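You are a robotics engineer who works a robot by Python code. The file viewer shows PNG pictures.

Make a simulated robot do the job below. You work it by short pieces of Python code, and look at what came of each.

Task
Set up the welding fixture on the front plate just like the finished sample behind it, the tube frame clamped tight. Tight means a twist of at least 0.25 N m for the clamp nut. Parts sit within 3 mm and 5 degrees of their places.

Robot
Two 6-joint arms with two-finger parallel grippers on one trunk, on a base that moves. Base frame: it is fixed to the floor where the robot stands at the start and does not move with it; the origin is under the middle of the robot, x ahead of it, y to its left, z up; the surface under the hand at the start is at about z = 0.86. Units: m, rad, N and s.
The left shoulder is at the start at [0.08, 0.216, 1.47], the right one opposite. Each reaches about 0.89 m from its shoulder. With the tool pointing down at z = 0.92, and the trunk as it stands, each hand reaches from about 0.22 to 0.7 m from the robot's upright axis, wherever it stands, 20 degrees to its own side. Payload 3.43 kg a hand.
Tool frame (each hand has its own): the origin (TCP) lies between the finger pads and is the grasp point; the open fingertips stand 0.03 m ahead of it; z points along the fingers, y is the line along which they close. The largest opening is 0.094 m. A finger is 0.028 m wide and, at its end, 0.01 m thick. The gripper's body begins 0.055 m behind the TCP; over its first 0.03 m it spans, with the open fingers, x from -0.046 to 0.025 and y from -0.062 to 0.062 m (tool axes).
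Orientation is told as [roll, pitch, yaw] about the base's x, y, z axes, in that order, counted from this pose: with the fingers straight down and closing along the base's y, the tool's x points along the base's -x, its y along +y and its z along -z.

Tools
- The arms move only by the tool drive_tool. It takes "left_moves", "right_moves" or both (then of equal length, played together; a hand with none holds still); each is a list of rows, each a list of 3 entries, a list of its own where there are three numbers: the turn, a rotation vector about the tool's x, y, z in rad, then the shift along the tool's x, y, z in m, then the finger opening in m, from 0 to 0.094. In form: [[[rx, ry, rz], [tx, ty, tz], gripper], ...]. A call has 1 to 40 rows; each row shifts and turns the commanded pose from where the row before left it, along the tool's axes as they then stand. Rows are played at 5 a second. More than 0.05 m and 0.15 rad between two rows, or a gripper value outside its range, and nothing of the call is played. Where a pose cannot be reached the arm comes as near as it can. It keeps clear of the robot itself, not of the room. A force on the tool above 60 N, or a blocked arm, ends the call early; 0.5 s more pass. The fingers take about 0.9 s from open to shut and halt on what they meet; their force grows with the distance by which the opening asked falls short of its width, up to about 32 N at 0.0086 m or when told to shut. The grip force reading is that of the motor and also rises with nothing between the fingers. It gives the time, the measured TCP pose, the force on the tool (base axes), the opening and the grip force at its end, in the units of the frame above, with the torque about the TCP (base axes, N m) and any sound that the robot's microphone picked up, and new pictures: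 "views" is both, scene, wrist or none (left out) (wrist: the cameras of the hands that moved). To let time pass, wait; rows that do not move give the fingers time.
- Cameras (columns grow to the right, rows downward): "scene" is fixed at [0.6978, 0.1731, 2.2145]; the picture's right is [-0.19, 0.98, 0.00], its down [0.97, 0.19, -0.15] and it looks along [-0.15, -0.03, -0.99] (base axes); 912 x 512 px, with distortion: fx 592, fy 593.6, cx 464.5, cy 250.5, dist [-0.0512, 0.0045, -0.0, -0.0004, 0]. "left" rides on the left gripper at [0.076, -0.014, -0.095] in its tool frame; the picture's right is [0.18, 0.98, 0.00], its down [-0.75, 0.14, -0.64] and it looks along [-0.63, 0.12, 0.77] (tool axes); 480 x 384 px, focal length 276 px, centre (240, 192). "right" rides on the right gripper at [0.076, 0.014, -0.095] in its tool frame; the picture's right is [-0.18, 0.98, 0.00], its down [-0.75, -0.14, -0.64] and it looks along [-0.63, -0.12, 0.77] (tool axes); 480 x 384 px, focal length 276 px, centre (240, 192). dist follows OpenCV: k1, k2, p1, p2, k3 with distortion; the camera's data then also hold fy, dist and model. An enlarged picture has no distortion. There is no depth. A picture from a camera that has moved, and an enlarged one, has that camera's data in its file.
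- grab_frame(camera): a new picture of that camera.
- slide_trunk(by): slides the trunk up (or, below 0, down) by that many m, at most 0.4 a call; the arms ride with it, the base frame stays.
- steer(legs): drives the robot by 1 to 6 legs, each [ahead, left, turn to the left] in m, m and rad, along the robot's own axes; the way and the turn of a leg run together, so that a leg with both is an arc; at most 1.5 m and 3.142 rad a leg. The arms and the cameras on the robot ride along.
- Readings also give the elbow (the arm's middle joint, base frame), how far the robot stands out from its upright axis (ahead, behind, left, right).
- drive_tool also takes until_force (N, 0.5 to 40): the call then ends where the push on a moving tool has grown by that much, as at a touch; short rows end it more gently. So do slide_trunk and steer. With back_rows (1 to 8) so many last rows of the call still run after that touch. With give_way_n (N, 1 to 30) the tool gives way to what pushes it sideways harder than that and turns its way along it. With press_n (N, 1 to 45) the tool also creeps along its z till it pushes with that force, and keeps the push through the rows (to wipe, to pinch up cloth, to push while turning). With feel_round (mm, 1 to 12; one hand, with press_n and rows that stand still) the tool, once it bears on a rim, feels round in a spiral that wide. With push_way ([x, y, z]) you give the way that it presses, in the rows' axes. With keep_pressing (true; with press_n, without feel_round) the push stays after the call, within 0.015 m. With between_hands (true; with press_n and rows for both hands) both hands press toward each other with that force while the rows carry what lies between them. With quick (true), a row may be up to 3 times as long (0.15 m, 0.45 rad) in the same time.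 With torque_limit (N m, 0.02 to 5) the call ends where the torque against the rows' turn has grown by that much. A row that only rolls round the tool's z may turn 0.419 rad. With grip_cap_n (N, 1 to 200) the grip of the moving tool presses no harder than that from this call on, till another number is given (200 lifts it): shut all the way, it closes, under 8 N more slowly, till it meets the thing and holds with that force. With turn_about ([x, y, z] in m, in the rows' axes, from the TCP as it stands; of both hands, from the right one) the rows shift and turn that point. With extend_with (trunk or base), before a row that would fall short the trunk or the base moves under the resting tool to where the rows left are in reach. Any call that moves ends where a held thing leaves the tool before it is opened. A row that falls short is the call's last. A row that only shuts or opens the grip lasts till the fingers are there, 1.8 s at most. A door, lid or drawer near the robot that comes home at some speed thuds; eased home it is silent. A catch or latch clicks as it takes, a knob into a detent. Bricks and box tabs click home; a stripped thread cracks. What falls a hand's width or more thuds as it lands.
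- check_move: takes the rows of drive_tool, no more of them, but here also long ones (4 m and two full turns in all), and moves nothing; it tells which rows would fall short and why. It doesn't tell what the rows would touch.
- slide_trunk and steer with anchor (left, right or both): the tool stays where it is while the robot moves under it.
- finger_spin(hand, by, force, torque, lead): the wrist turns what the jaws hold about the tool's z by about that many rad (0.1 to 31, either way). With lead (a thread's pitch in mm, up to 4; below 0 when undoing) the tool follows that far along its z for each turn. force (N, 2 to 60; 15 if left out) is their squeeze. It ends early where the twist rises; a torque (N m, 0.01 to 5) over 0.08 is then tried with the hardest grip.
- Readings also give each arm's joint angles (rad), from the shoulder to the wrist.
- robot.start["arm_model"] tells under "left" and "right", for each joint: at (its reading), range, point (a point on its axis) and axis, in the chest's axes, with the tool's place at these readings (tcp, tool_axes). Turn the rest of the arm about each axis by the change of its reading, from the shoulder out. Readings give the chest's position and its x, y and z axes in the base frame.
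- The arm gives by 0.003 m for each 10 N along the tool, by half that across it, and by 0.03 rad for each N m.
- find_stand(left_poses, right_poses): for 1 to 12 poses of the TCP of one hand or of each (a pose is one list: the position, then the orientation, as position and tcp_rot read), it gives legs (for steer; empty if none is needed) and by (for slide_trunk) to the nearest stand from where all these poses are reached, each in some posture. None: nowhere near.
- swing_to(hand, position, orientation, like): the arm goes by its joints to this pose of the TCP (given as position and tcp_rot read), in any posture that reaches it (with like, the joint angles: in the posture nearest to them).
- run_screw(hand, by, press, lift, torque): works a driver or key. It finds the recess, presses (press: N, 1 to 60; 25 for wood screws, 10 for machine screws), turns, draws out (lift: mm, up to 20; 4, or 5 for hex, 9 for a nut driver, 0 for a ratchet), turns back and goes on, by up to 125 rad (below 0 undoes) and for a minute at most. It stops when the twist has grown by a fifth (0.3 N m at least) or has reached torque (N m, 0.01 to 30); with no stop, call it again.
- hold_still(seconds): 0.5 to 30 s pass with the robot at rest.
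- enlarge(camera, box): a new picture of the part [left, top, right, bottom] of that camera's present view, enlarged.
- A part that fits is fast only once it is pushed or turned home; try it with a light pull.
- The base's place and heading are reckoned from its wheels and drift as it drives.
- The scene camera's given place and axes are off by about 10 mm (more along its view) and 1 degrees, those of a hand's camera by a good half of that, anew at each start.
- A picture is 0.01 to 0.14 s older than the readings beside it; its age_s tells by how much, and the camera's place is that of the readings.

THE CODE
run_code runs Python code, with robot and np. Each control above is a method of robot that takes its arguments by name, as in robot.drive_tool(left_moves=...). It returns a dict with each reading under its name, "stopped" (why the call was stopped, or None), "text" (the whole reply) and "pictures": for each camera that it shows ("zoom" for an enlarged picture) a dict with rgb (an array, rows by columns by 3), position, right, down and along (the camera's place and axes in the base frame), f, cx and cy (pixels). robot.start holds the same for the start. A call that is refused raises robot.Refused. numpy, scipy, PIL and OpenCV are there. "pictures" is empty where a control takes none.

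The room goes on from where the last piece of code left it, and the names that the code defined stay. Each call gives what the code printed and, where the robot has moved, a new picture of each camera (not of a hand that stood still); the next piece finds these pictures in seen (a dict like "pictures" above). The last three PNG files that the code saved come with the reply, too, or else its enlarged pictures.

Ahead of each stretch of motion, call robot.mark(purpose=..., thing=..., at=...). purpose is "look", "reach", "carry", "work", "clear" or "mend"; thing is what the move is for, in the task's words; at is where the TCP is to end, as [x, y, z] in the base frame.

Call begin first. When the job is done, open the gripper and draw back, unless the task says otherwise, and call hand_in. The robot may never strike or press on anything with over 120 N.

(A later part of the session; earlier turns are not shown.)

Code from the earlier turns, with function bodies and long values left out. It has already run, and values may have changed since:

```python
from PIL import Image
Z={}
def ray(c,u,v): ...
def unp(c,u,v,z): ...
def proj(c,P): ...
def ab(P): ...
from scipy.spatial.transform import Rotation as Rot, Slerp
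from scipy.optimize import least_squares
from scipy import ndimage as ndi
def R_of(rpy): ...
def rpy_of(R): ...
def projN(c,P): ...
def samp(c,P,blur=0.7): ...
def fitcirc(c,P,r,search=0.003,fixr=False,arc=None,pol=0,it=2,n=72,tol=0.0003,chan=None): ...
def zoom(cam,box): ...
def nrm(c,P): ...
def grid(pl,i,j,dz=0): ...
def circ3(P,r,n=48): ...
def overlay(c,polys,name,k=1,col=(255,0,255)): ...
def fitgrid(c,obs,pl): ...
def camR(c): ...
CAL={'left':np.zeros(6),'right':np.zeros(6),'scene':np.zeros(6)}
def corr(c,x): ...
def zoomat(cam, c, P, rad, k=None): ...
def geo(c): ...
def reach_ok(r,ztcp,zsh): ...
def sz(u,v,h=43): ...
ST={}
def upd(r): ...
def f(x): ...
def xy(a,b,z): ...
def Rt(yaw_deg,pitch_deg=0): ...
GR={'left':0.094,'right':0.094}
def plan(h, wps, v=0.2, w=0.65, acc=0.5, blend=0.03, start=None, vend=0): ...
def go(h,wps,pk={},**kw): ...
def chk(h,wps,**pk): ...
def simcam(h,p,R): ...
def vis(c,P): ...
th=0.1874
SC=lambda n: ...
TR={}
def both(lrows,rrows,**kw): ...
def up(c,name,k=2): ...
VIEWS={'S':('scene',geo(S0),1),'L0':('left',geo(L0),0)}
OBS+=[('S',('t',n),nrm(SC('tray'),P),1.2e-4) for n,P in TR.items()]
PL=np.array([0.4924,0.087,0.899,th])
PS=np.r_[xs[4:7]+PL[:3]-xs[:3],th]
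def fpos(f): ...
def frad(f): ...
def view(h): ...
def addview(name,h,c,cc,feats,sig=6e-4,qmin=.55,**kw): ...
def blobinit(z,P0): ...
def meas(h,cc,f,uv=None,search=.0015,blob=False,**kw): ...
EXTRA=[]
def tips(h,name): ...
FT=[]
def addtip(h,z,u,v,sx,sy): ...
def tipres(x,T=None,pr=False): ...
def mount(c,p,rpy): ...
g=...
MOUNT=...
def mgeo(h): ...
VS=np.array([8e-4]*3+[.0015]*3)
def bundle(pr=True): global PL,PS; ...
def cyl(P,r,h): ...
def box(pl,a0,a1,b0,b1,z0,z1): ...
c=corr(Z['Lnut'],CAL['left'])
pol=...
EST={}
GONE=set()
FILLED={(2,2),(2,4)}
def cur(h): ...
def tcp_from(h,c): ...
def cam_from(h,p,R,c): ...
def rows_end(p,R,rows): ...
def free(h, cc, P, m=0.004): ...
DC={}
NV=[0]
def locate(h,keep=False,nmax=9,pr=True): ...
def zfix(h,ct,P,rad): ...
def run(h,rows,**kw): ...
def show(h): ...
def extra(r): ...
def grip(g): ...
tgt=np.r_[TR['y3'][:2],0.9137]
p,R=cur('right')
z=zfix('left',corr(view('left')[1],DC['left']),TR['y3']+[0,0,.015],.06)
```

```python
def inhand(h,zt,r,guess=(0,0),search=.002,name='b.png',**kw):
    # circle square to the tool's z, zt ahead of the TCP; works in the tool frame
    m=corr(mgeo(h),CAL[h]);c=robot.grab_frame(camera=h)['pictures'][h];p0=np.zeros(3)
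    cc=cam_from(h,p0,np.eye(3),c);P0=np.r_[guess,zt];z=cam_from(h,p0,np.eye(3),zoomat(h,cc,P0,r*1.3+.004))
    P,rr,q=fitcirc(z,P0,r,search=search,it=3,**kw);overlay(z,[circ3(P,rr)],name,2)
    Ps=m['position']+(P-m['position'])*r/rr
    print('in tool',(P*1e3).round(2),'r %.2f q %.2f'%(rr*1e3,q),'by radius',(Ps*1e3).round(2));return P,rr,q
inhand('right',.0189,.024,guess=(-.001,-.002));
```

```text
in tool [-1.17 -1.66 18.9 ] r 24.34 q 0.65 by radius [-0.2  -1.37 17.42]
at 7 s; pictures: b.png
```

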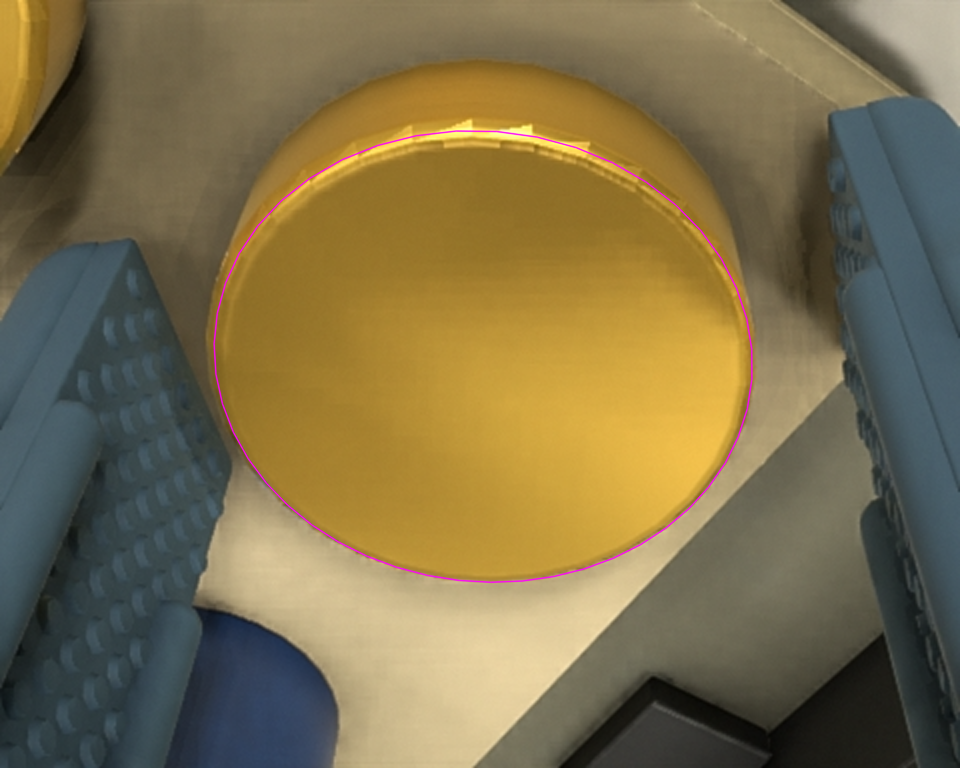

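```python
TOP={'y':.0148,'b':.032,'r':.046,'g':.060}
PLACED={};BOXES={}
def obstacles():
    O=[('stud',grid(PL,2,j,.074),.004) for j in(2,4)]
    O+=[(n,TR[n]+([0,0,.008] if n[0]=='w' else 0),{'y':.025,'w':.0125}.get(n[0],.018)) for n in TR if n not in GONE]
    O+=[(n,grid(PL,*ij,TOP[n[0]]),.025 if n[0]=='y' else .018) for n,ij in PLACED.items()]
    return O
def boxes():
    B={'plate':(PL[:3],PL[3],.125,.175),'sample':(PS[:3]+[0,0,.075],PS[3],.125,.175),'tray':(xy(.487,-.3615,.881),th,.108,.14),'table':(xy(.66,0,.859),th,.31,.6)}
    B.update(BOXES);return B
def hullpts(g):
    P=[[x,s*(g/2+y),z] for x in(-.014,0,.014) for s in(-1,1) for z,t in((.03,.010),(.018,.011),(.006,.016),(-.02,.016),(-.05,.016)) for y in(0,t)]
    P+=[[x,y,-.055] for x in np.linspace(-.046,.025,8) for y in np.linspace(-.062,.062,13)]+[[x,y,-.075] for x in(.05,.075,.1) for y in(-.035,0,.035)]
    return np.array(P)
def clear(h,rows,held=None,skip=(),start=None,n=4):
    p,R=cur(h) if start is None else start;g=GR[h];best={}
    for k,(w,t,g1) in enumerate(rows):
        for f in(.25,.5,.75,1):
            pp=p+R@np.array(t)*f;RR=R@Rot.from_rotvec(np.array(w)*f).as_matrix();gg=g+(g1-g)*f
            for lab,Q in(('hand',hullpts(max(gg,held[1] if held else 0))),('part',held[0] if held else None)):
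                if Q is None: continue
                X=pp+Q@RR.T;D=[]
                for nme,c,r in obstacles(): D.append((nme,np.hypot(*(X-c)[:,:2].T)-r,X[:,2]-c[2]))
                for nme,(c,t_,ha,hb) in boxes().items():
                    d=(X-c)[:,:2]@np.array([[np.cos(t_),-np.sin(t_)],[np.sin(t_),np.cos(t_)]]);e=np.abs(d)-[ha,hb]
                    D.append((nme,np.where((e>0).any(1),np.linalg.norm(np.maximum(e,0),axis=1),e.max(1)),X[:,2]-c[2]))
                for nme,dr,dz in D:
                    if nme in skip or (lab,nme) in skip: continue
                    d=np.where((dr>0)&(dz>0),np.hypot(dr,dz),np.maximum(dr,dz)).min()
                    if (lab,nme) not in best or d<best[lab,nme][0]: best[lab,nme]=(d,k)
        p=p+R@np.array(t);R=R@Rot.from_rotvec(w).as_matrix();g=g1
    s=sorted(best.items(),key=lambda x:x[1][0])[:n];print('clear:',[(a,b,round(d*1e3,1),k) for (a,b),(d,k) in s]);return s[0][1][0]
SH=.020
def pinpts(zt,H,r): return (np.concatenate([circ3([0,0,z],r,17) for z in np.linspace(zt,zt+H,4)]+[circ3([0,0,zt+H+SH],.008,9)]),2*r)
robot.mark(purpose='reach',thing='yellow rest',at=tgt.tolist())
r=run('right',[[[0,0,0],[-.001,-.0016,0],.056]]+grip(.038))
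GONE.add('y3')
p,R=cur('right');goal=grid(PL,1,5);hov=np.r_[goal[:2],.961]
rows=chk('right',[(p+[0,0,.048],None,None,.12),(xy(.428,.02,.966),None,None),(hov,None,None)],v=.2,blend=.02)
clear('right',rows,pinpts(.0189,.0148,.025),skip=[('part','tray'),('hand','tray'),'table'])
```

```text
right t 7.9 ab [ 0.4167 -0.2598  0.9133] est [ 0.4168 -0.2594  0.9133] rpy [0.004, 0.002, 0.965] F [1.0, 0.0, -0.4] T [-0.07, -0.04, 0.02] w 0.0491 g 32.1 stop None
13 rows: every row is in reach
clear: [('part', 'plate', np.float64(8.6), 12), ('hand', 'y2', np.float64(11.3), 0), ('hand', 'stud', np.float64(14.8), 11), ('part', 'y2', np.float64(18.2), 0)]
at 8 s; pictures: scene, right
```

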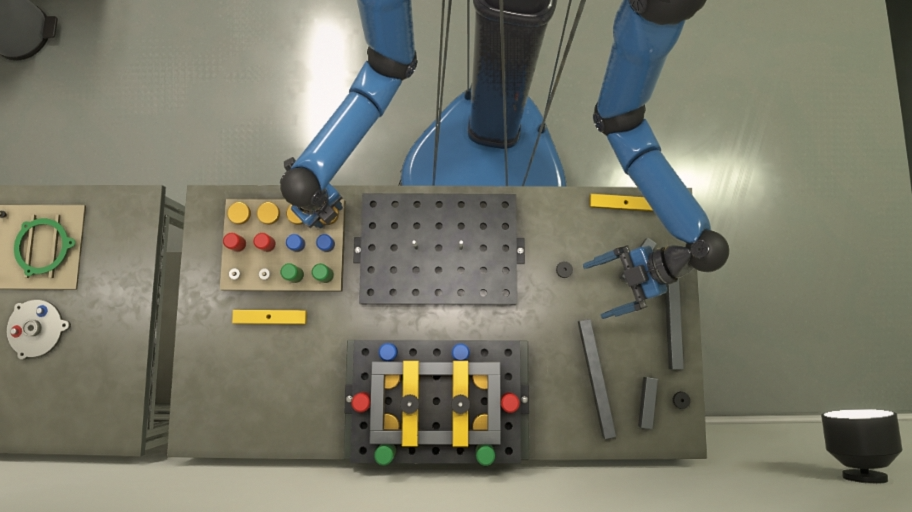

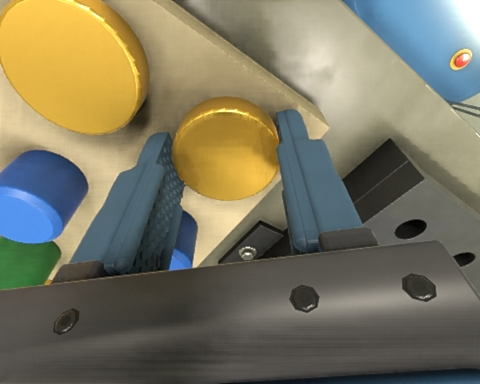

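```python
robot.mark(purpose='carry',thing='yellow rest',at=[goal[0],goal[1],.932])
r=run('right',rows)
ct=locate('right',keep=True)
Pin,_,_=inhand('right',.0189,.024)
p,R=cur('right');c0=p+R@Pin;print('rest - hole',(c0-goal)*1e3)
cl=corr(view('left')[1],DC['left'])
z=zfix('left',cl,goal+[0,0,.02],.04)
overlay(z,[circ3(c0-[0,0,.0148],.025),circ3(c0,.024),circ3(c0-[0,0,.0348],.008),circ3(goal,.00825)],'a.png',2);Image.open('a.png').rotate(180).save('a.png')
```

```text
right t 11.0 ab [0.448  0.0955 0.9614] est [0.4485 0.0953 0.961 ] rpy [0.004, 0.002, 0.965] F [0.3, 0.0, -3.0] T [0.0, 0.03, 0.02] w 0.0488 g 32.2 stop None
fix 6 of 7 rms 0.3 cam [-0.7 -0.2  0.  -0.3 -0.1  0.2] vs plan mm [-0.5 -0.7 -0.2] mrad [ 2.  -0.1 -0.2] vs read [-0.1 -0.8 -0.6]
in tool [-0.04  0.02 18.9 ] r 24.81 q 0.81 by radius [ 2.18  0.65 15.43]
rest - hole [-0.6256 -0.5967 43.2566]
at 11 s; pictures: scene, right, b.png, a.png
```

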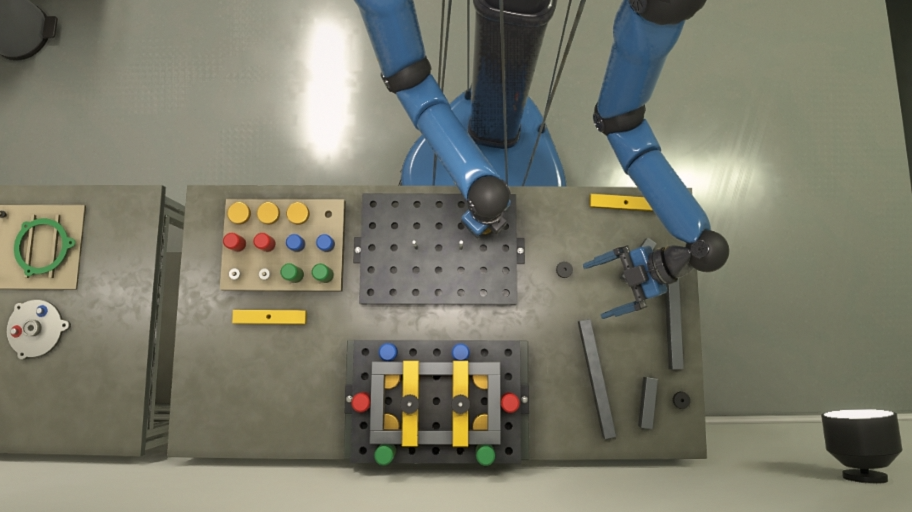

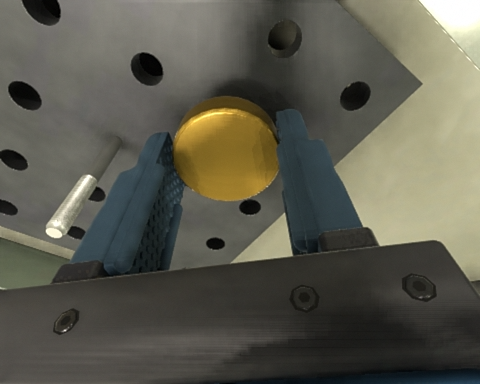

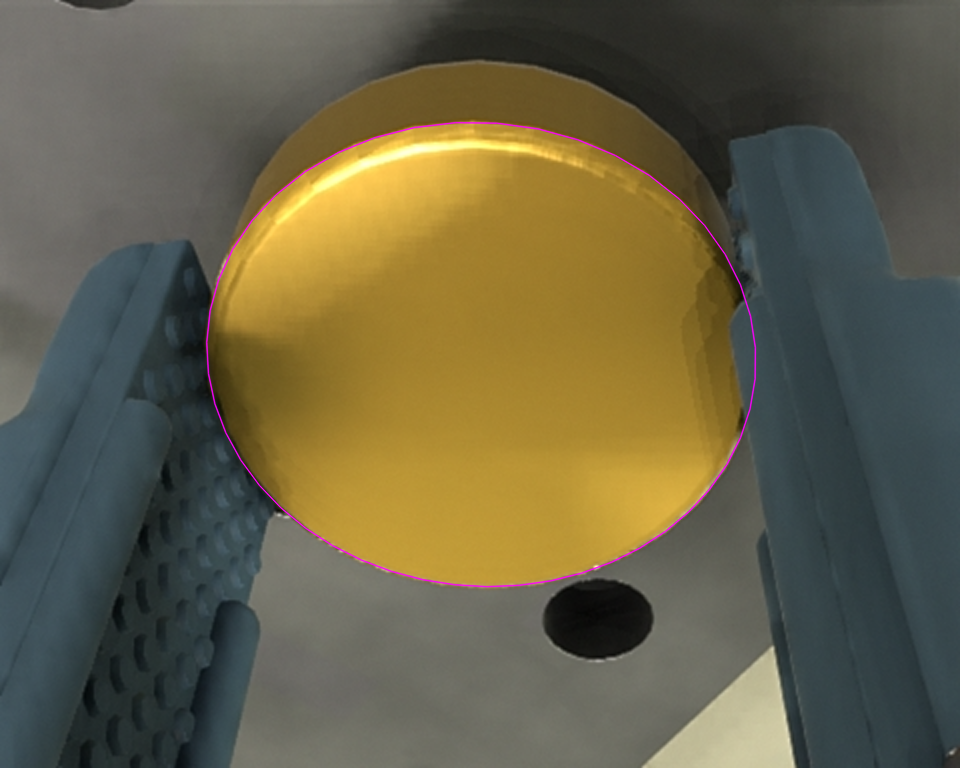

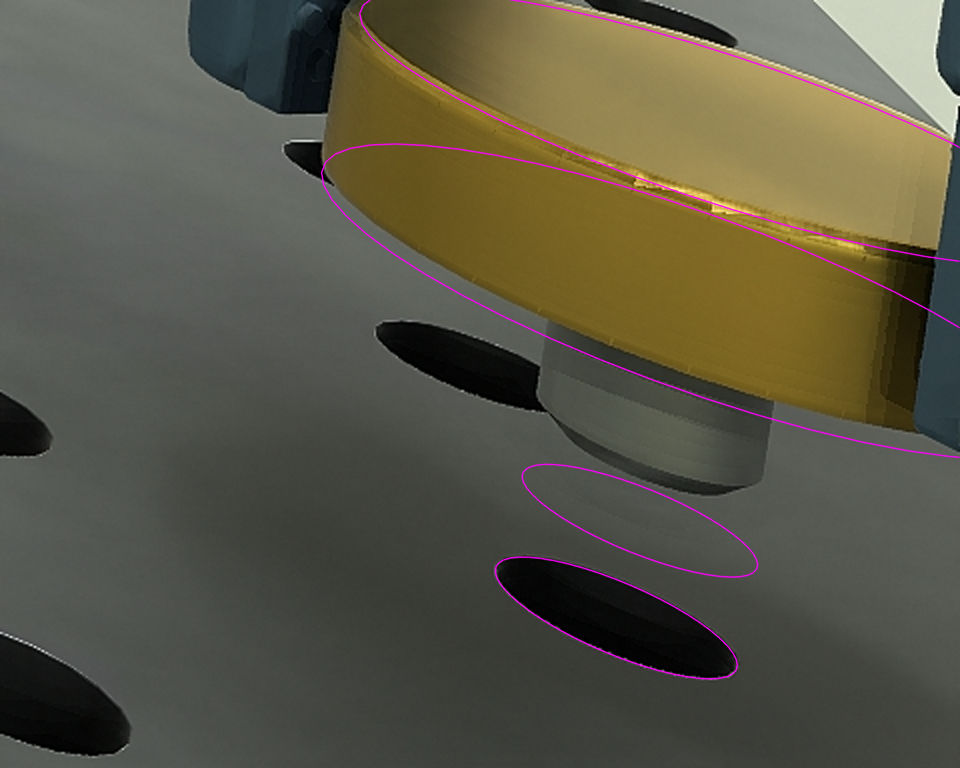

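```python
TOP['y']=.014;SH=.016
def lower(h,dxy,ztarget,F=8,first=.008,**kw):
    p,R=cur(h);q=p+np.r_[dxy,0];n=max(int(np.ceil((p[2]-ztarget)/.005)),2);rows=[];last=p
    for k in range(1,n+1):
        z=p[2]+(ztarget-p[2])*k/n;f=min((p[2]-z)/first,1);pn=np.r_[p[:2]+np.array(dxy)*f,z]
        rows.append([[0,0,0],(R.T@(pn-last)).tolist(),GR[h]]);last=pn
    return run(h,rows,until_force=F,**kw)
r=lower('right',(goal-c0)[:2],.9316-.003)
z=zfix('left',cl,goal+[0,0,.01],.04)
overlay(z,[circ3(goal,.025),circ3(goal+[0,0,.014],.024)],'a.png',2);Image.open('a.png').rotate(180).save('a.png')
```

```text
right t 13.2 ab [0.4487 0.095  0.9301] est [0.4488 0.0954 0.9311] rpy [0.004, 0.002, 0.965] F [-0.1, 0.4, -1.5] T [-0.01, -0.02, -0.01] w 0.0488 g 31.2 stop stopped in row 7 (right hand): the force on the tool changed by as much as was asked; the commanded pose now lies on the row's line, as far along as the tool got
  >> stopped in row 7 (right hand): the force on the tool changed by as much as was asked; the commanded pose now lies on the row's line, as far along as the tool got
at 13 s; pictures: scene, right, a.png
```

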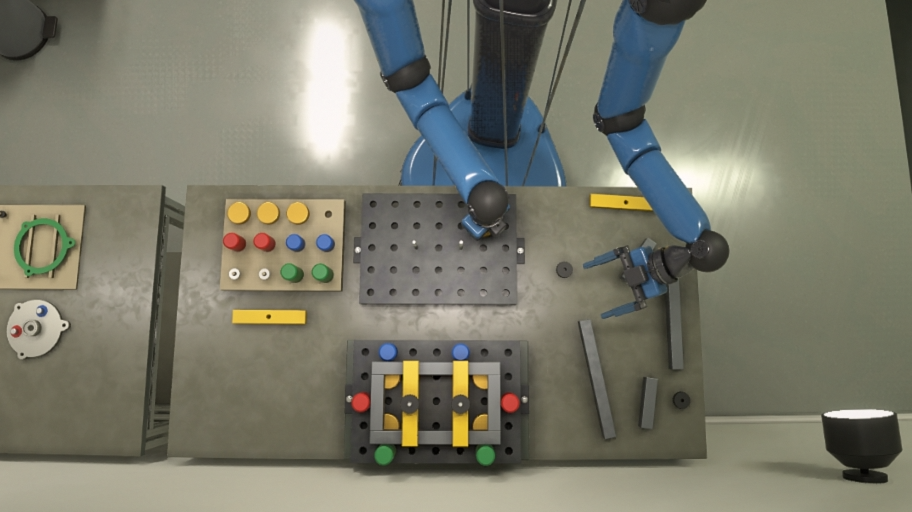

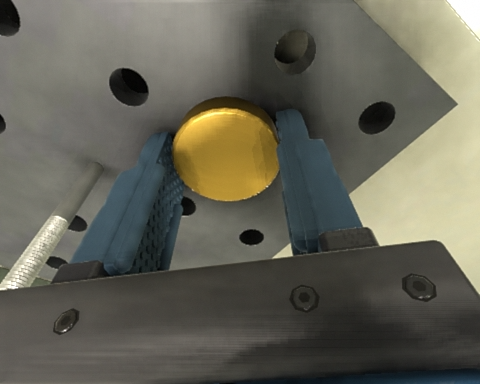

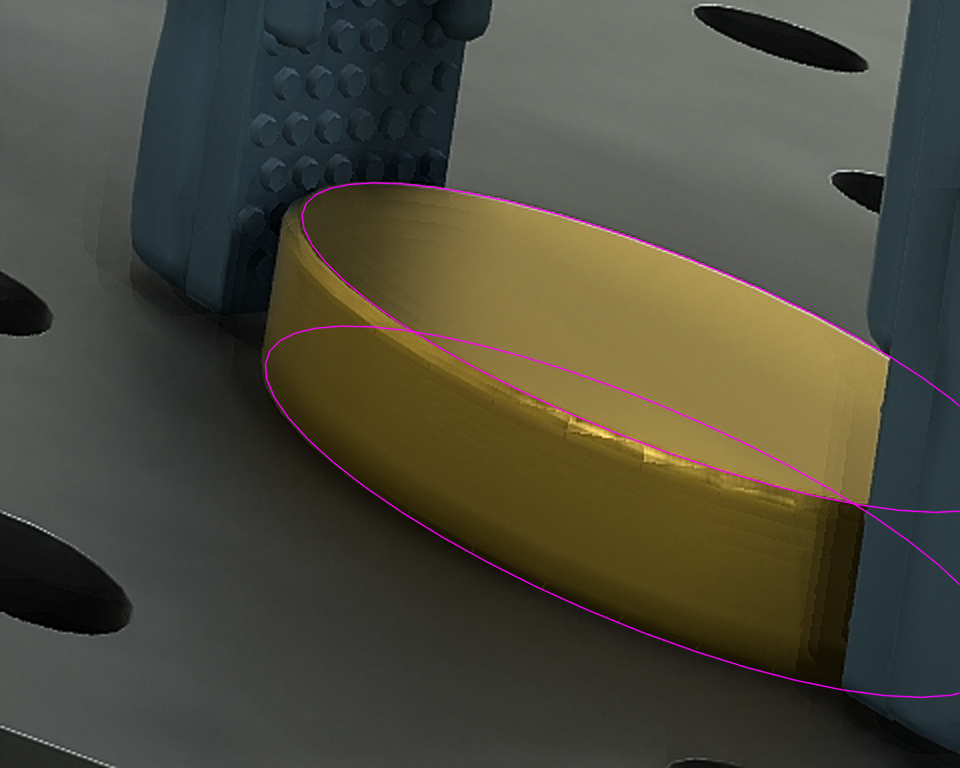

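```python
PLACED['y3']=(1,5);FILLED.add((1,5))
def exe(h,wps,pre=[],post=[],held=None,skip=(),mincl=.003,pk={},**kw):
    g0=GR[h]
    if pre: GR[h]=pre[-1][2]
    rows=pre+plan(h,wps,start=rows_end(*cur(h),pre),**pk)+post;GR[h]=g0
    t=robot.check_move(**{h+'_moves':rows})['text']
    if t!='every row is in reach': raise RuntimeError(t)
    if clear(h,rows,held,skip=skip)<mincl: raise RuntimeError('too close')
    return run(h,rows,**kw)
hv=np.r_[TR['y2'][:2],.95]
robot.mark(purpose='clear',thing='yellow rest',at=(cur('right')[0]+[0,0,.035]).tolist())
p,R=cur('right');r=run('right',grip(.063))
robot.mark(purpose='reach',thing='second yellow rest',at=[*TR['y2'][:2],.9135])
r=exe('right',[(p+[0,0,.04],None,None,.15),(xy(.425,.02,.975),None,None),(np.r_[TR['y2'][:2],.972],Rt(45),None),(hv,None,None)],skip=[('hand','plate')],pk=dict(v=.22,blend=.025))
ct=locate('right',keep=True)
```

```text
right t 14.5 ab [0.449  0.0955 0.932 ] est [0.4488 0.0954 0.9311] rpy [0.004, 0.002, 0.965] F [-0.5, 0.0, 0.8] T [-0.03, 0.0, -0.01] w 0.0629 g 0.0 stop None
clear: [('hand', 'y3', np.float64(6.5), 0), ('hand', 'stud', np.float64(10.1), 2), ('hand', 'b0', np.float64(19.6), 13), ('hand', 'y2', np.float64(26.4), 13)]
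right t 17.8 ab [ 0.4176 -0.326   0.9511] est [ 0.4171 -0.3276  0.95  ] rpy [0.0, -0.005, 0.974] F [-0.4, -0.2, 0.1] T [-0.02, 0.02, -0.01] w 0.0629 g 0.1 stop None
fix 1 of 4 rms 0.0 cam [-0.1  0.5  0.  -0.4 -0.1  0.3] vs plan mm [1.1 0.1 1.7] mrad [ 2.8 -4.2  2.1] vs read [ 1.  -1.6  0.6]
at 18 s; pictures: scene, right, 167_zoom.png, 168_zoom.png, 169_zoom.png
```

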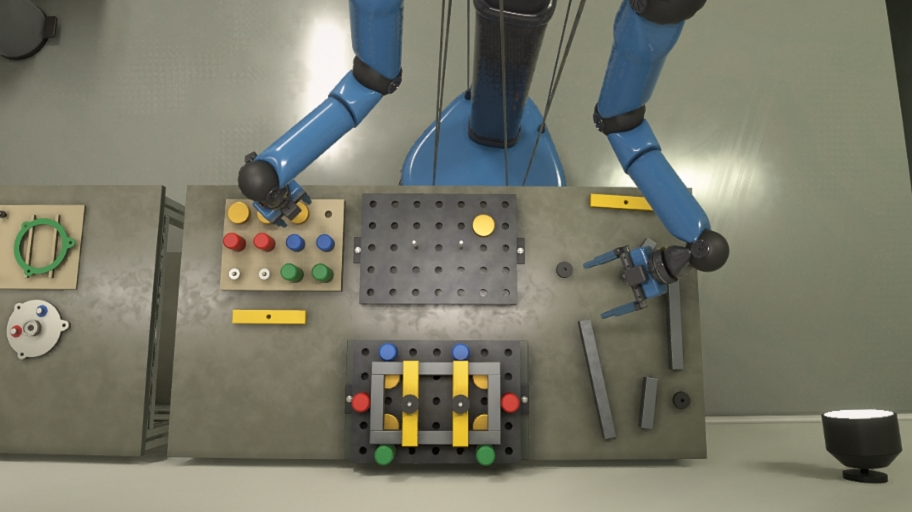

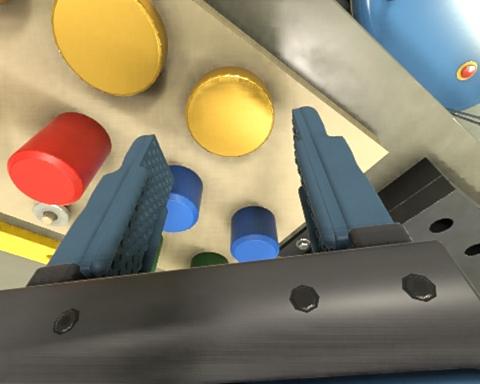

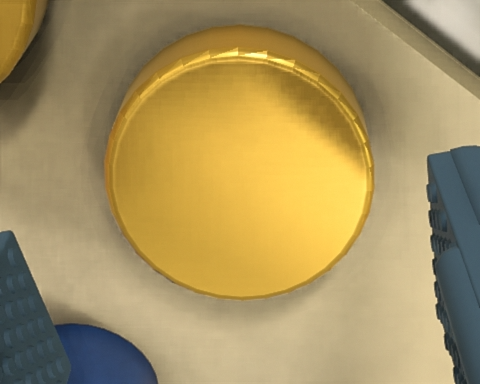

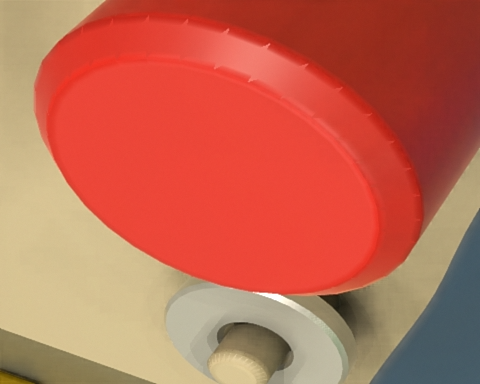

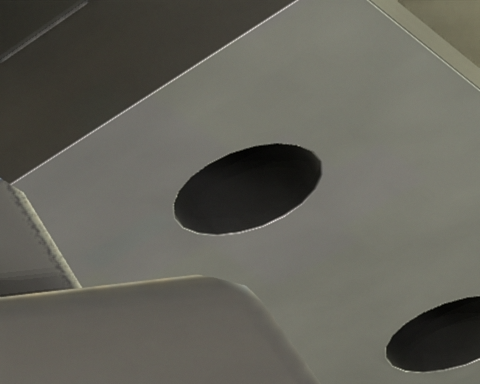

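```python
from scipy.spatial import ConvexHull
CH={'y':lambda I:(I[...,0]-I[...,2])/(I[...,0]+I[...,2]+20),'r':lambda I:(I[...,0]-I[...,1])/(I[...,0]+I[...,1]+20),'b':lambda I:(I[...,2]-I[...,0])/(I[...,2]+I[...,0]+20)+(I[...,2]-I[...,1])/(I[...,2]+I[...,1]+20),'g':lambda I:(I[...,1]-I[...,0])/(I[...,1]+I[...,0]+20)+(I[...,1]-I[...,2])/(I[...,1]+I[...,2]+20)}
PROF={'y':[(.024,0),(.025,.001),(.025,.014)],'b':[(.015,0),(.018,.003),(.018,.032)],'r':[(.015,0),(.018,.003),(.018,.046)],'g':[(.015,0),(.018,.003),(.018,.060)]}
def silfit(z,P,k,dn=np.array([0,0,-1.]),search=.0025,fitz=False,name=None):
    M=np.concatenate([circ3(dn*d,r,181)[:-1] for r,d in PROF[k]]);P=np.array(P,float)
    G=ndi.gaussian_filter(CH[k](z['rgb'].astype(float)),.8);H,W=G.shape;ppm=z['f']/((P-z['position'])@z['along'])
    for it in range(3):
        uv=projN(z,P+M);hv=ConvexHull(uv).vertices;A=M[hv];B=M[np.roll(hv,-1)];ua=uv[hv];ub=uv[np.roll(hv,-1)]
        L=np.linalg.norm(ub-ua,axis=1);S=np.r_[0,np.cumsum(L)];s=np.linspace(0,S[-1],120,endpoint=False);i=np.searchsorted(S,s,side='right')-1;t=((s-S[i])/L[i])[:,None]
        X=A[i]*(1-t)+B[i]*t;u=projN(z,P+X);d=(ub-ua)[i]/L[i][:,None];n=np.c_[d[:,1],-d[:,0]]
        w=(search if it==0 else .001)*ppm;rr=np.arange(-w,w,.25);Q=u[:,None]+n[:,None]*rr[None,:,None]
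        g=-ndi.gaussian_filter1d(ndi.map_coordinates(G,[Q[...,1],Q[...,0]],order=1,mode='nearest'),3,axis=1,order=1)
        j=g.argmax(1);ok=(g.max(1)>.004)&(j>1)&(j<len(rr)-2)&(u[:,0]>3)&(u[:,0]<W-3)&(u[:,1]>3)&(u[:,1]<H-3);e=u+n*rr[j][:,None]
        if ok.sum()<20: return P,0
        f=lambda x:np.r_[((projN(z,P+x+X[ok])-e[ok])*n[ok]).sum(1)/ppm/1.5e-4,x[2]/(.01 if fitz else 1e-6)]
        so=least_squares(f,np.zeros(3),x_scale=1e-3,loss='cauchy');P=P+so.x
    q=(np.abs(so.fun[:-1])<2).sum()/120
    if name:
        uv=projN(z,P+M);hv=ConvexHull(uv).vertices;overlay(z,[(P+M)[np.r_[hv,hv[0]]]],name,2)
    return P,q
def locate(h,keep=False,nmax=9,pr=True):
    c,cc=view(h)
    F=[('h',i,j) for i in range(5) for j in range(7) if (i,j) not in FILLED]+[('t',n) for n in TR if n not in GONE]
    F=sorted([f for f in F if free(h,cc,fpos(f))],key=lambda f:np.linalg.norm(fpos(f)-cc['position']));o=[]
    for f in F[:16]:
        if f[0]=='t' and f[1][0]!='w':
            k=f[1][0];z=zoomat(h,cc,fpos(f)-[0,0,TOP[k]/2],.022+TOP[k]*.4);P,q=silfit(z,fpos(f),k);ok=q>.55
        else:
            P,r,q,z=meas(h,cc,f,search=.0022 if f[0]=='h' else .0016,it=3);ok=q>.72 and abs(r-frad(f))<.00035
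        if ok and np.linalg.norm(P-fpos(f))<.004: o.append((f,nrm(z,P)))
        if len(o)>=nmax: break
    def g(x): return np.concatenate([(nrm(corr(cc,x),fpos(f))-u)/(7e-4 if f[0]=='h' else 1e-3) for f,u in o]+[x/np.array([.0007]*3+[.0015]*3)])
    s=least_squares(g,np.zeros(6),x_scale=1e-3,loss='soft_l1');DC[h]=s.x;ct=corr(cc,s.x);p,R=tcp_from(h,ct);p0,R0_=cur(h)
    if pr: print('fix',[''.join(map(str,f[1:])) for f,u in o],'of',len(F),'rms %.1f'%np.sqrt((s.fun[:-6]**2).mean() if o else 0),'cam',(s.x*1e3).round(1),'vs plan mm',((p-p0)*1e3).round(1),'mrad',(Rot.from_matrix(R@R0_.T).as_rotvec()*1e3).round(1),'vs read',((p-ST[h+'_position'])*1e3).round(1))
    if keep and len(o)>2:
        NV[0]+=1;n='%s%d'%(h[0],NV[0]);VIEWS[n]=(h,geo(c),1);OBS.extend([(n,f,u,6e-4 if f[0]=='h' else 1e-3) for f,u in o])
    EST[h]=(p,R);return ct
def toolview(h,P0,rad):
    c=robot.grab_frame(camera=h)['pictures'][h];p0=np.zeros(3)
    return cam_from(h,p0,np.eye(3),zoomat(h,cam_from(h,p0,np.eye(3),c),P0,rad))
def inpin(h,k,zt,name='b.png'):
    z=toolview(h,np.array([0,0,zt+TOP[k]/2]),.024+TOP[k]*.4);P,q=silfit(z,[0,0,zt],k,dn=np.array([0,0,1.]),fitz=True,name=name)
    print('in tool',(P*1e3).round(2),'q %.2f'%q);return P,q
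ct=locate('right',keep=True)
z=zfix('right',ct,TR['y2'],.03);P,q=silfit(z,TR['y2'],'y',fitz=True,name='a.png');print((P-TR['y2'])*1e3,q)
def pickpin(n,depth,wopen,wshut):
    tgt=TR[n]+[0,0,.03-depth]
    r=exe('right',[(tgt,None,wopen)],post=grip(wshut),skip=[('hand','tray'),('hand',n)],pk=dict(v=.1))
    GONE.add(n)
    if not(ST['right_grasp_force']>15 and ST['right_width']>wshut+.005): raise RuntimeError('no grip')
pickpin('y2',.011,.063,.038)
Pin,q=inpin('right','y',.019)
```

```text
fix ['y2', 'r1', '00'] of 4 rms 0.8 cam [ 0.3  0.6  0.7 -0.3  0.2 -0. ] vs plan mm [ 0.   0.7 -0.5] mrad [-0.   0.1  0.5] vs read [ 1.  -0.9  0.1]
[ 0.5073  0.4832 -0.8526] 0.8583333333333333
clear: [('hand', 'y1', np.float64(9.8), 2), ('hand', 'b0', np.float64(17.1), 0), ('hand', 'table', np.float64(24.3), 2), ('hand', 'r1', np.float64(31.7), 1)]
right t 19.7 ab [ 0.4177 -0.3276  0.9136] est [ 0.4171 -0.3276  0.9134] rpy [0.0, -0.005, 0.974] F [-0.6, -0.3, -0.3] T [0.03, 0.01, 0.01] w 0.0491 g 32.1 stop None
in tool [-1.12 -0.32 19.68] q 0.86
at 20 s; pictures: scene, right, a.png, b.png
```

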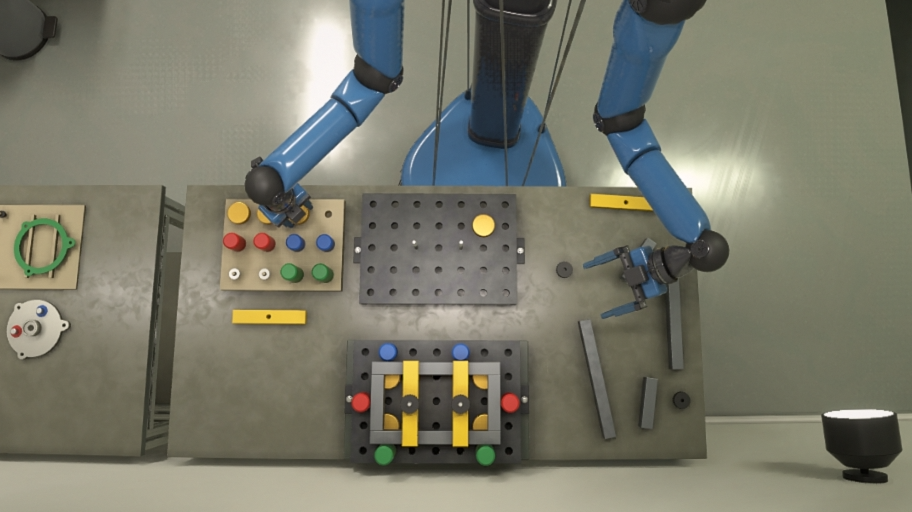

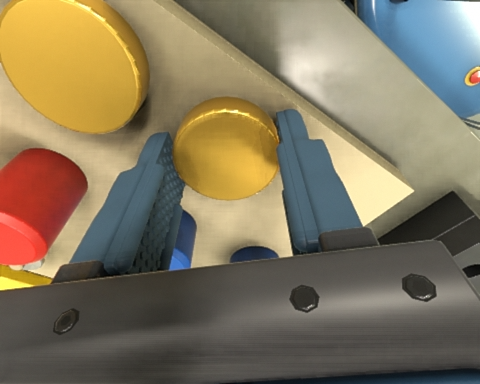

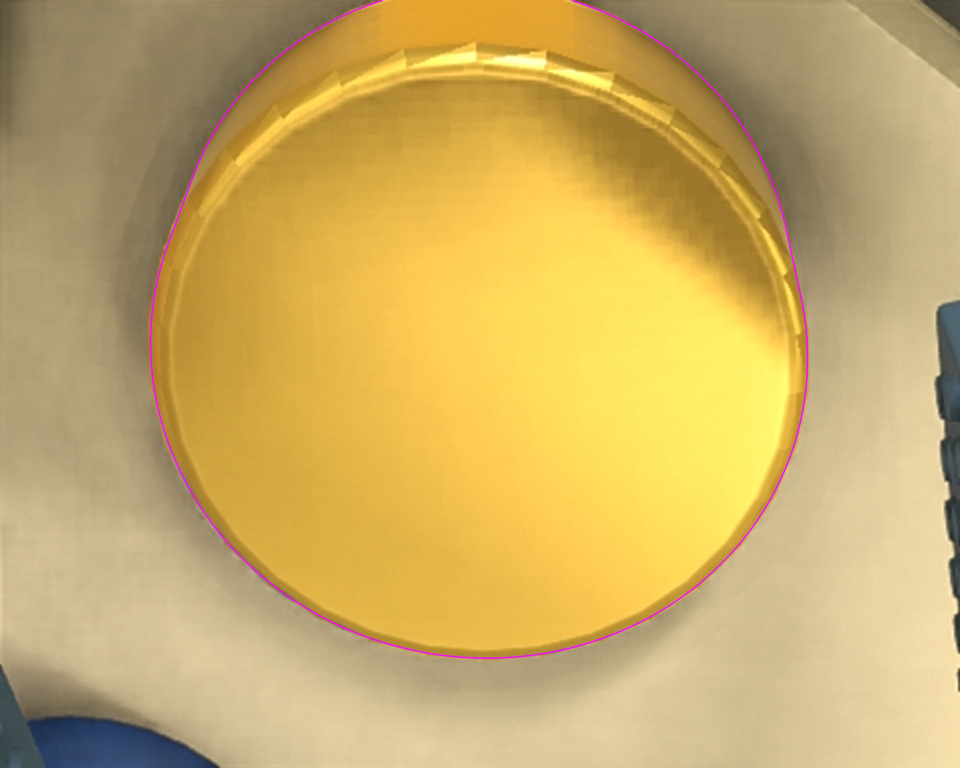

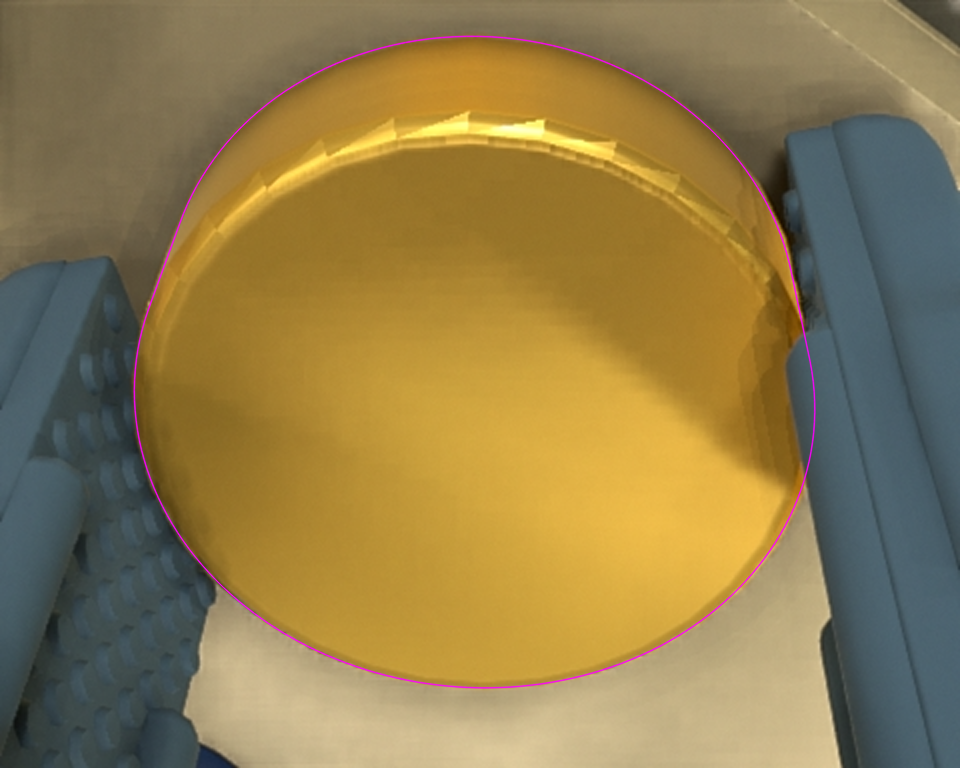

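```python
PROF={k:[(r*.995,d) for r,d in v] for k,v in PROF.items()}
def sideview(P,rad=.04,pol=[],name='a.png'):
    z=zfix('left',cl,P,rad);overlay(z,pol,name,2);Image.open(name).rotate(180).save(name)
def placepin(n,ij,via,zt,thing,lift=.048,zc=.022,Rend=None):
    k=n[0];H=TOP[k];rad=.025 if k=='y' else .018;goal=grid(PL,*ij);zs=goal[2]+H+zt
    p,R=cur('right');robot.mark(purpose='carry',thing=thing,at=[goal[0],goal[1],zs])
    zh=zs+SH+.007;zf=zs+SH+zc
    W=[(p+[0,0,lift],None,None,.13)]+[(xy(v[0],v[1],v[2] if len(v)>2 else zf),None,None) for v in via]+[(np.r_[goal[:2],zf],Rend,None),(np.r_[goal[:2],zh],None,None,.1)]
    exe('right',W,held=pinpts(zt,H,rad),skip=[('part','tray'),('hand','tray'),'table'],pk=dict(v=.22,blend=.03))
    ct=locate('right',keep=True);Pin,q=inpin('right',k,zt)
    if q<.5 or abs(Pin[2]-zt)>.003: raise RuntimeError('check the part in the hand')
    p,R=cur('right');tip=p+R@(Pin+[0,0,H+SH]);d=(goal-tip)[:2];print('tip off',d*1e3,'height',(tip-goal)[2]*1e3)
    if np.linalg.norm(d)>.005: raise RuntimeError('far off')
    zs=goal[2]+H+Pin[2]
    lower('right',d,zs-.003,first=.006)
    e=cur('right')[0][2]-zs;print('seat mm %.1f'%(e*1e3))
    sideview(goal+[0,0,H/2],.045,[circ3(goal,rad),circ3(goal+[0,0,H],PROF[k][0][0])])
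    if abs(e)>.0018: raise RuntimeError('not seated')
    PLACED[n]=ij;FILLED.add(ij)
placepin('y2',(3,5),[(.425,-.215),(.562,-.13),(.564,.03)],.019,'second yellow rest')
```

```text
clear: [('part', 'plate', np.float64(7.0), 15), ('hand', 'y1', np.float64(11.7), 0), ('part', 'y1', np.float64(18.0), 0), ('hand', 'b0', np.float64(18.4), 0)]
right t 23.4 ab [0.5488 0.0934 0.952 ] est [0.5485 0.095  0.9547] rpy [0.001, -0.005, 0.974] F [0.0, -0.7, -2.8] T [0.03, 0.04, -0.01] w 0.049 g 32.6 stop None
fix ['25', '34', '26', '44', '43', '46'] of 7 rms 0.3 cam [ 1.  -0.2 -0.2 -0.3  2.   0.5] vs plan mm [ 0.1 -1.3 -2.8] mrad [ 0.6  1.8 -1.2] vs read [-0.5  0.3 -0.1]
in tool [-0.9  -0.33 19.09] q 0.89
tip off [-1.0216  0.5238] height 4.1240725659912325
right t 24.7 ab [0.5483 0.0944 0.9315] est [0.5474 0.0945 0.9288] rpy [0.0, -0.007, 0.974] F [2.0, 0.1, 1.0] T [-0.02, 0.01, 0.0] w 0.049 g 31.4 stop None
seat mm -3.0
Traceback (most recent call last):
  File "code30", line 20, in <module>
    placepin('y2',(3,5),[(.425,-.215),(.562,-.13),(.564,.03)],.019,'second yellow rest')
    ~~~~~~~~^^^^^^^^^^^^^^^^^^^^^^^^^^^^^^^^^^^^^^^^^^^^^^^^^^^^^^^^^^^^^^^^^^^^^^^^^^^^
  File "code30", line 18, in placepin
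    if abs(e)>.0018: raise RuntimeError('not seated')
                     ^^^^^^^^^^^^^^^^^^^^^^^^^^^^^^^^
RuntimeError: not seated
at 25 s; pictures: scene, right, b.png, a.png
```

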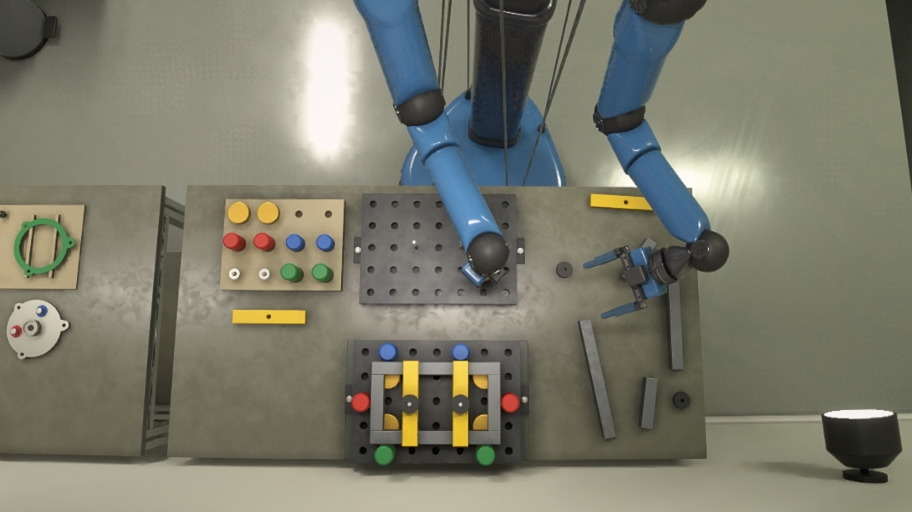

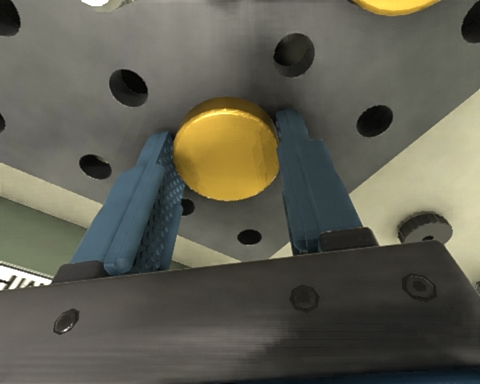

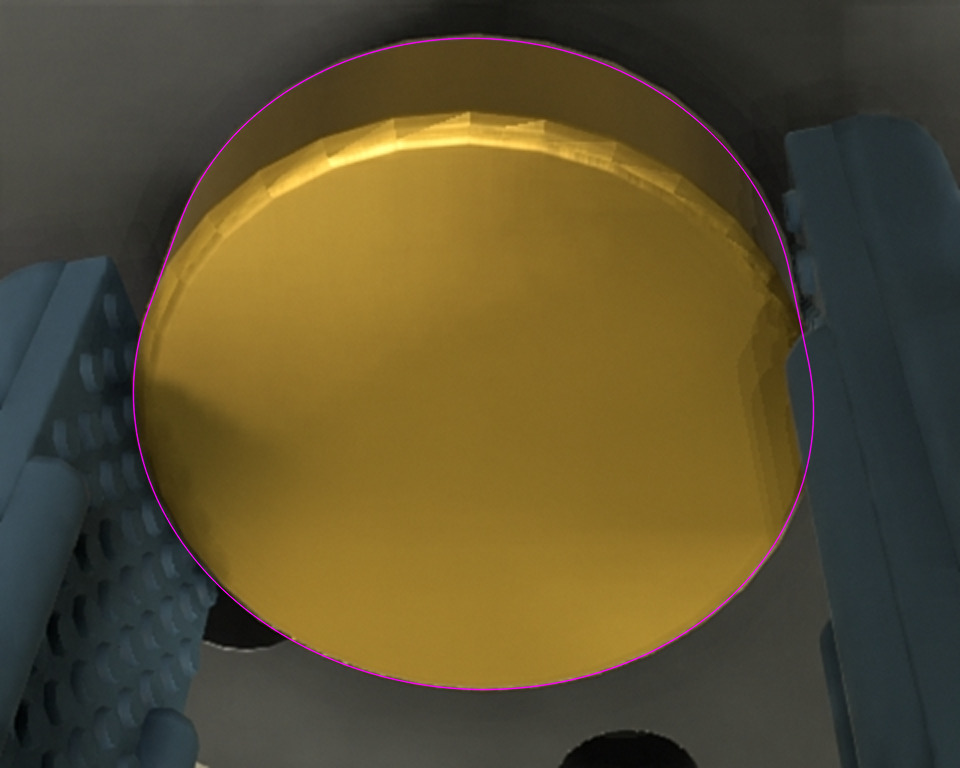

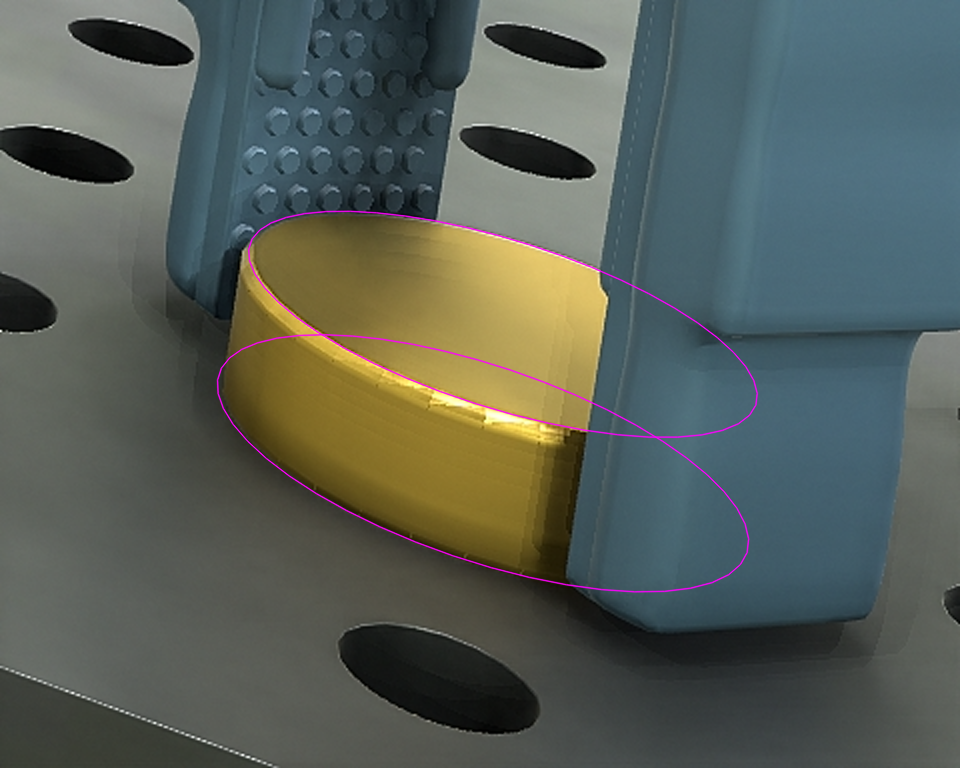

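```python
PLACED['y2']=(3,5);FILLED.add((3,5))
def placepin(n,ij,via,zt,thing,lift=.048,zc=.022,Rend=None):
    k=n[0];H=TOP[k];rad=.025 if k=='y' else .018;goal=grid(PL,*ij);zs=goal[2]+H+zt
    p,R=cur('right');robot.mark(purpose='carry',thing=thing,at=[goal[0],goal[1],zs])
    zh=zs+SH+.009;zf=zs+SH+zc
    W=[(p+[0,0,lift],None,None,.13)]+[(xy(v[0],v[1],v[2] if len(v)>2 else zf),v[3] if len(v)>3 else None,None) for v in via]+[(np.r_[goal[:2],zf],Rend,None),(np.r_[goal[:2],zh],None,None,.1)]
    exe('right',W,held=pinpts(zt,H,rad),skip=[('part','tray'),('hand','tray'),'table'],pk=dict(v=.22,blend=.03))
    ct=locate('right',keep=True);Pin,q=inpin('right',k,zt)
    if q<.5 or abs(Pin[2]-zt)>.003: raise RuntimeError('check the part in the hand')
    p,R=cur('right');tip=p+R@(Pin+[0,0,H+SH]);d=(goal-tip)[:2];print('tip off',d*1e3,'height',(tip-goal)[2]*1e3)
    if np.linalg.norm(d)>.005: raise RuntimeError('far off')
    zs=goal[2]+H+Pin[2]
    lower('right',d,zs-.003,first=.006)
    e=(tcp_from('right',view('right')[1])[0][2]+ST['right_position'][2])/2-zs;print('seat mm %.1f'%(e*1e3))
    sideview(goal+[0,0,H/2],.045,[circ3(goal,rad),circ3(goal+[0,0,H],PROF[k][0][0])])
    if abs(e)>.002: raise RuntimeError('not seated')
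    PLACED[n]=ij;FILLED.add(ij)
def nextpin(n,via,yaw,depth,wrel,wopen,thing,last,up=.04,zf=.975,zh=.03):
    p,R=cur('right');robot.mark(purpose='clear',thing=last,at=(p+[0,0,up]).tolist());run('right',grip(wrel))
    tgt=TR[n]+[0,0,.03-depth];robot.mark(purpose='reach',thing=thing,at=tgt.tolist());hv=tgt+[0,0,zh]
    W=[(p+[0,0,up],None,None,.15)]+[(xy(v[0],v[1],v[2] if len(v)>2 else zf),v[3] if len(v)>3 else None,None) for v in via]+[(np.r_[hv[:2],max(zf,hv[2]+.018)],Rt(yaw),wopen),(hv,None,None)]
    exe('right',W,skip=[('hand','plate')],pk=dict(v=.24,blend=.03));return locate('right',keep=True)
nextpin('y1',[(.56,.03),(.555,-.13),(.43,-.22)],45,.011,.063,.063,'third yellow rest','second yellow rest')
pickpin('y1',.011,.063,.038)
placepin('y1',(3,1),[(.425,-.215)],.019,'third yellow rest')
```

```text
right t 25.4 ab [0.5472 0.0959 0.9308] est [0.5474 0.0945 0.9288] rpy [0.0, -0.005, 0.974] F [-0.5, 0.7, 0.9] T [0.0, 0.01, -0.01] w 0.0626 g 0.0 stop None
clear: [('hand', 'y2', np.float64(6.2), 0), ('hand', 'stud', np.float64(11.1), 5), ('hand', 'r1', np.float64(17.1), 14), ('hand', 'y1', np.float64(20.1), 15)]
right t 29.0 ab [ 0.4177 -0.3947  0.9468] est [ 0.417  -0.3955  0.9434] rpy [0.0, 0.001, 0.976] F [0.1, -0.1, -0.4] T [-0.03, 0.03, -0.02] w 0.0626 g 0.0 stop None
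fix ['y1', 'r0', 'w0'] of 4 rms 1.2 cam [ 0.6 -0.2  0.5 -0.   0.  -2.6] vs plan mm [0.3 1.  3. ] mrad [-1.5 -0.3  4.8] vs read [-0.2  0.2 -0.4]
clear: [('hand', 'y0', np.float64(9.8), 2), ('hand', 'r1', np.float64(16.7), 1), ('hand', 'table', np.float64(24.3), 2), ('hand', 'r0', np.float64(32.0), 2)]
right t 30.7 ab [ 0.4163 -0.3947  0.9142] est [ 0.417  -0.3955  0.9134] rpy [0.0, 0.002, 0.973] F [-0.3, 0.5, -0.7] T [0.03, -0.06, -0.03] w 0.0489 g 32.1 stop None
clear: [('part', 'plate', np.float64(9.0), 11), ('hand', 'y0', np.float64(11.6), 0), ('hand', 'r1', np.float64(16.8), 2), ('part', 'y0', np.float64(17.8), 0)]
right t 33.6 ab [ 0.5487 -0.105   0.9546] est [ 0.5479 -0.105   0.9567] rpy [0.002, 0.0, 0.973] F [-0.9, 0.4, -3.5] T [-0.01, -0.01, 0.0] w 0.0489 g 32.6 stop None
fix ['21', '30', '40', '42'] of 6 rms 0.2 cam [-0.2 -1.4 -0.1  0.2  0.4 -0.4] vs plan mm [ 0.4  0.2 -1.9] mrad [ 1.7  1.4 -3.3] vs read [-0.4  0.   0.2]
in tool [ 0.06 -0.26 18.53] q 0.78
tip off [-0.5305 -0.0111] height 7.563185012221085
right t 35.2 ab [ 0.5493 -0.1044  0.9321] est [ 0.549  -0.1048  0.9319] rpy [0.0, 0.002, 0.973] F [-1.1, -0.8, 2.9] T [-0.01, 0.04, -0.01] w 0.0489 g 32.2 stop None
seat mm 0.7
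at 35 s; pictures: scene, right, b.png, a.png
```

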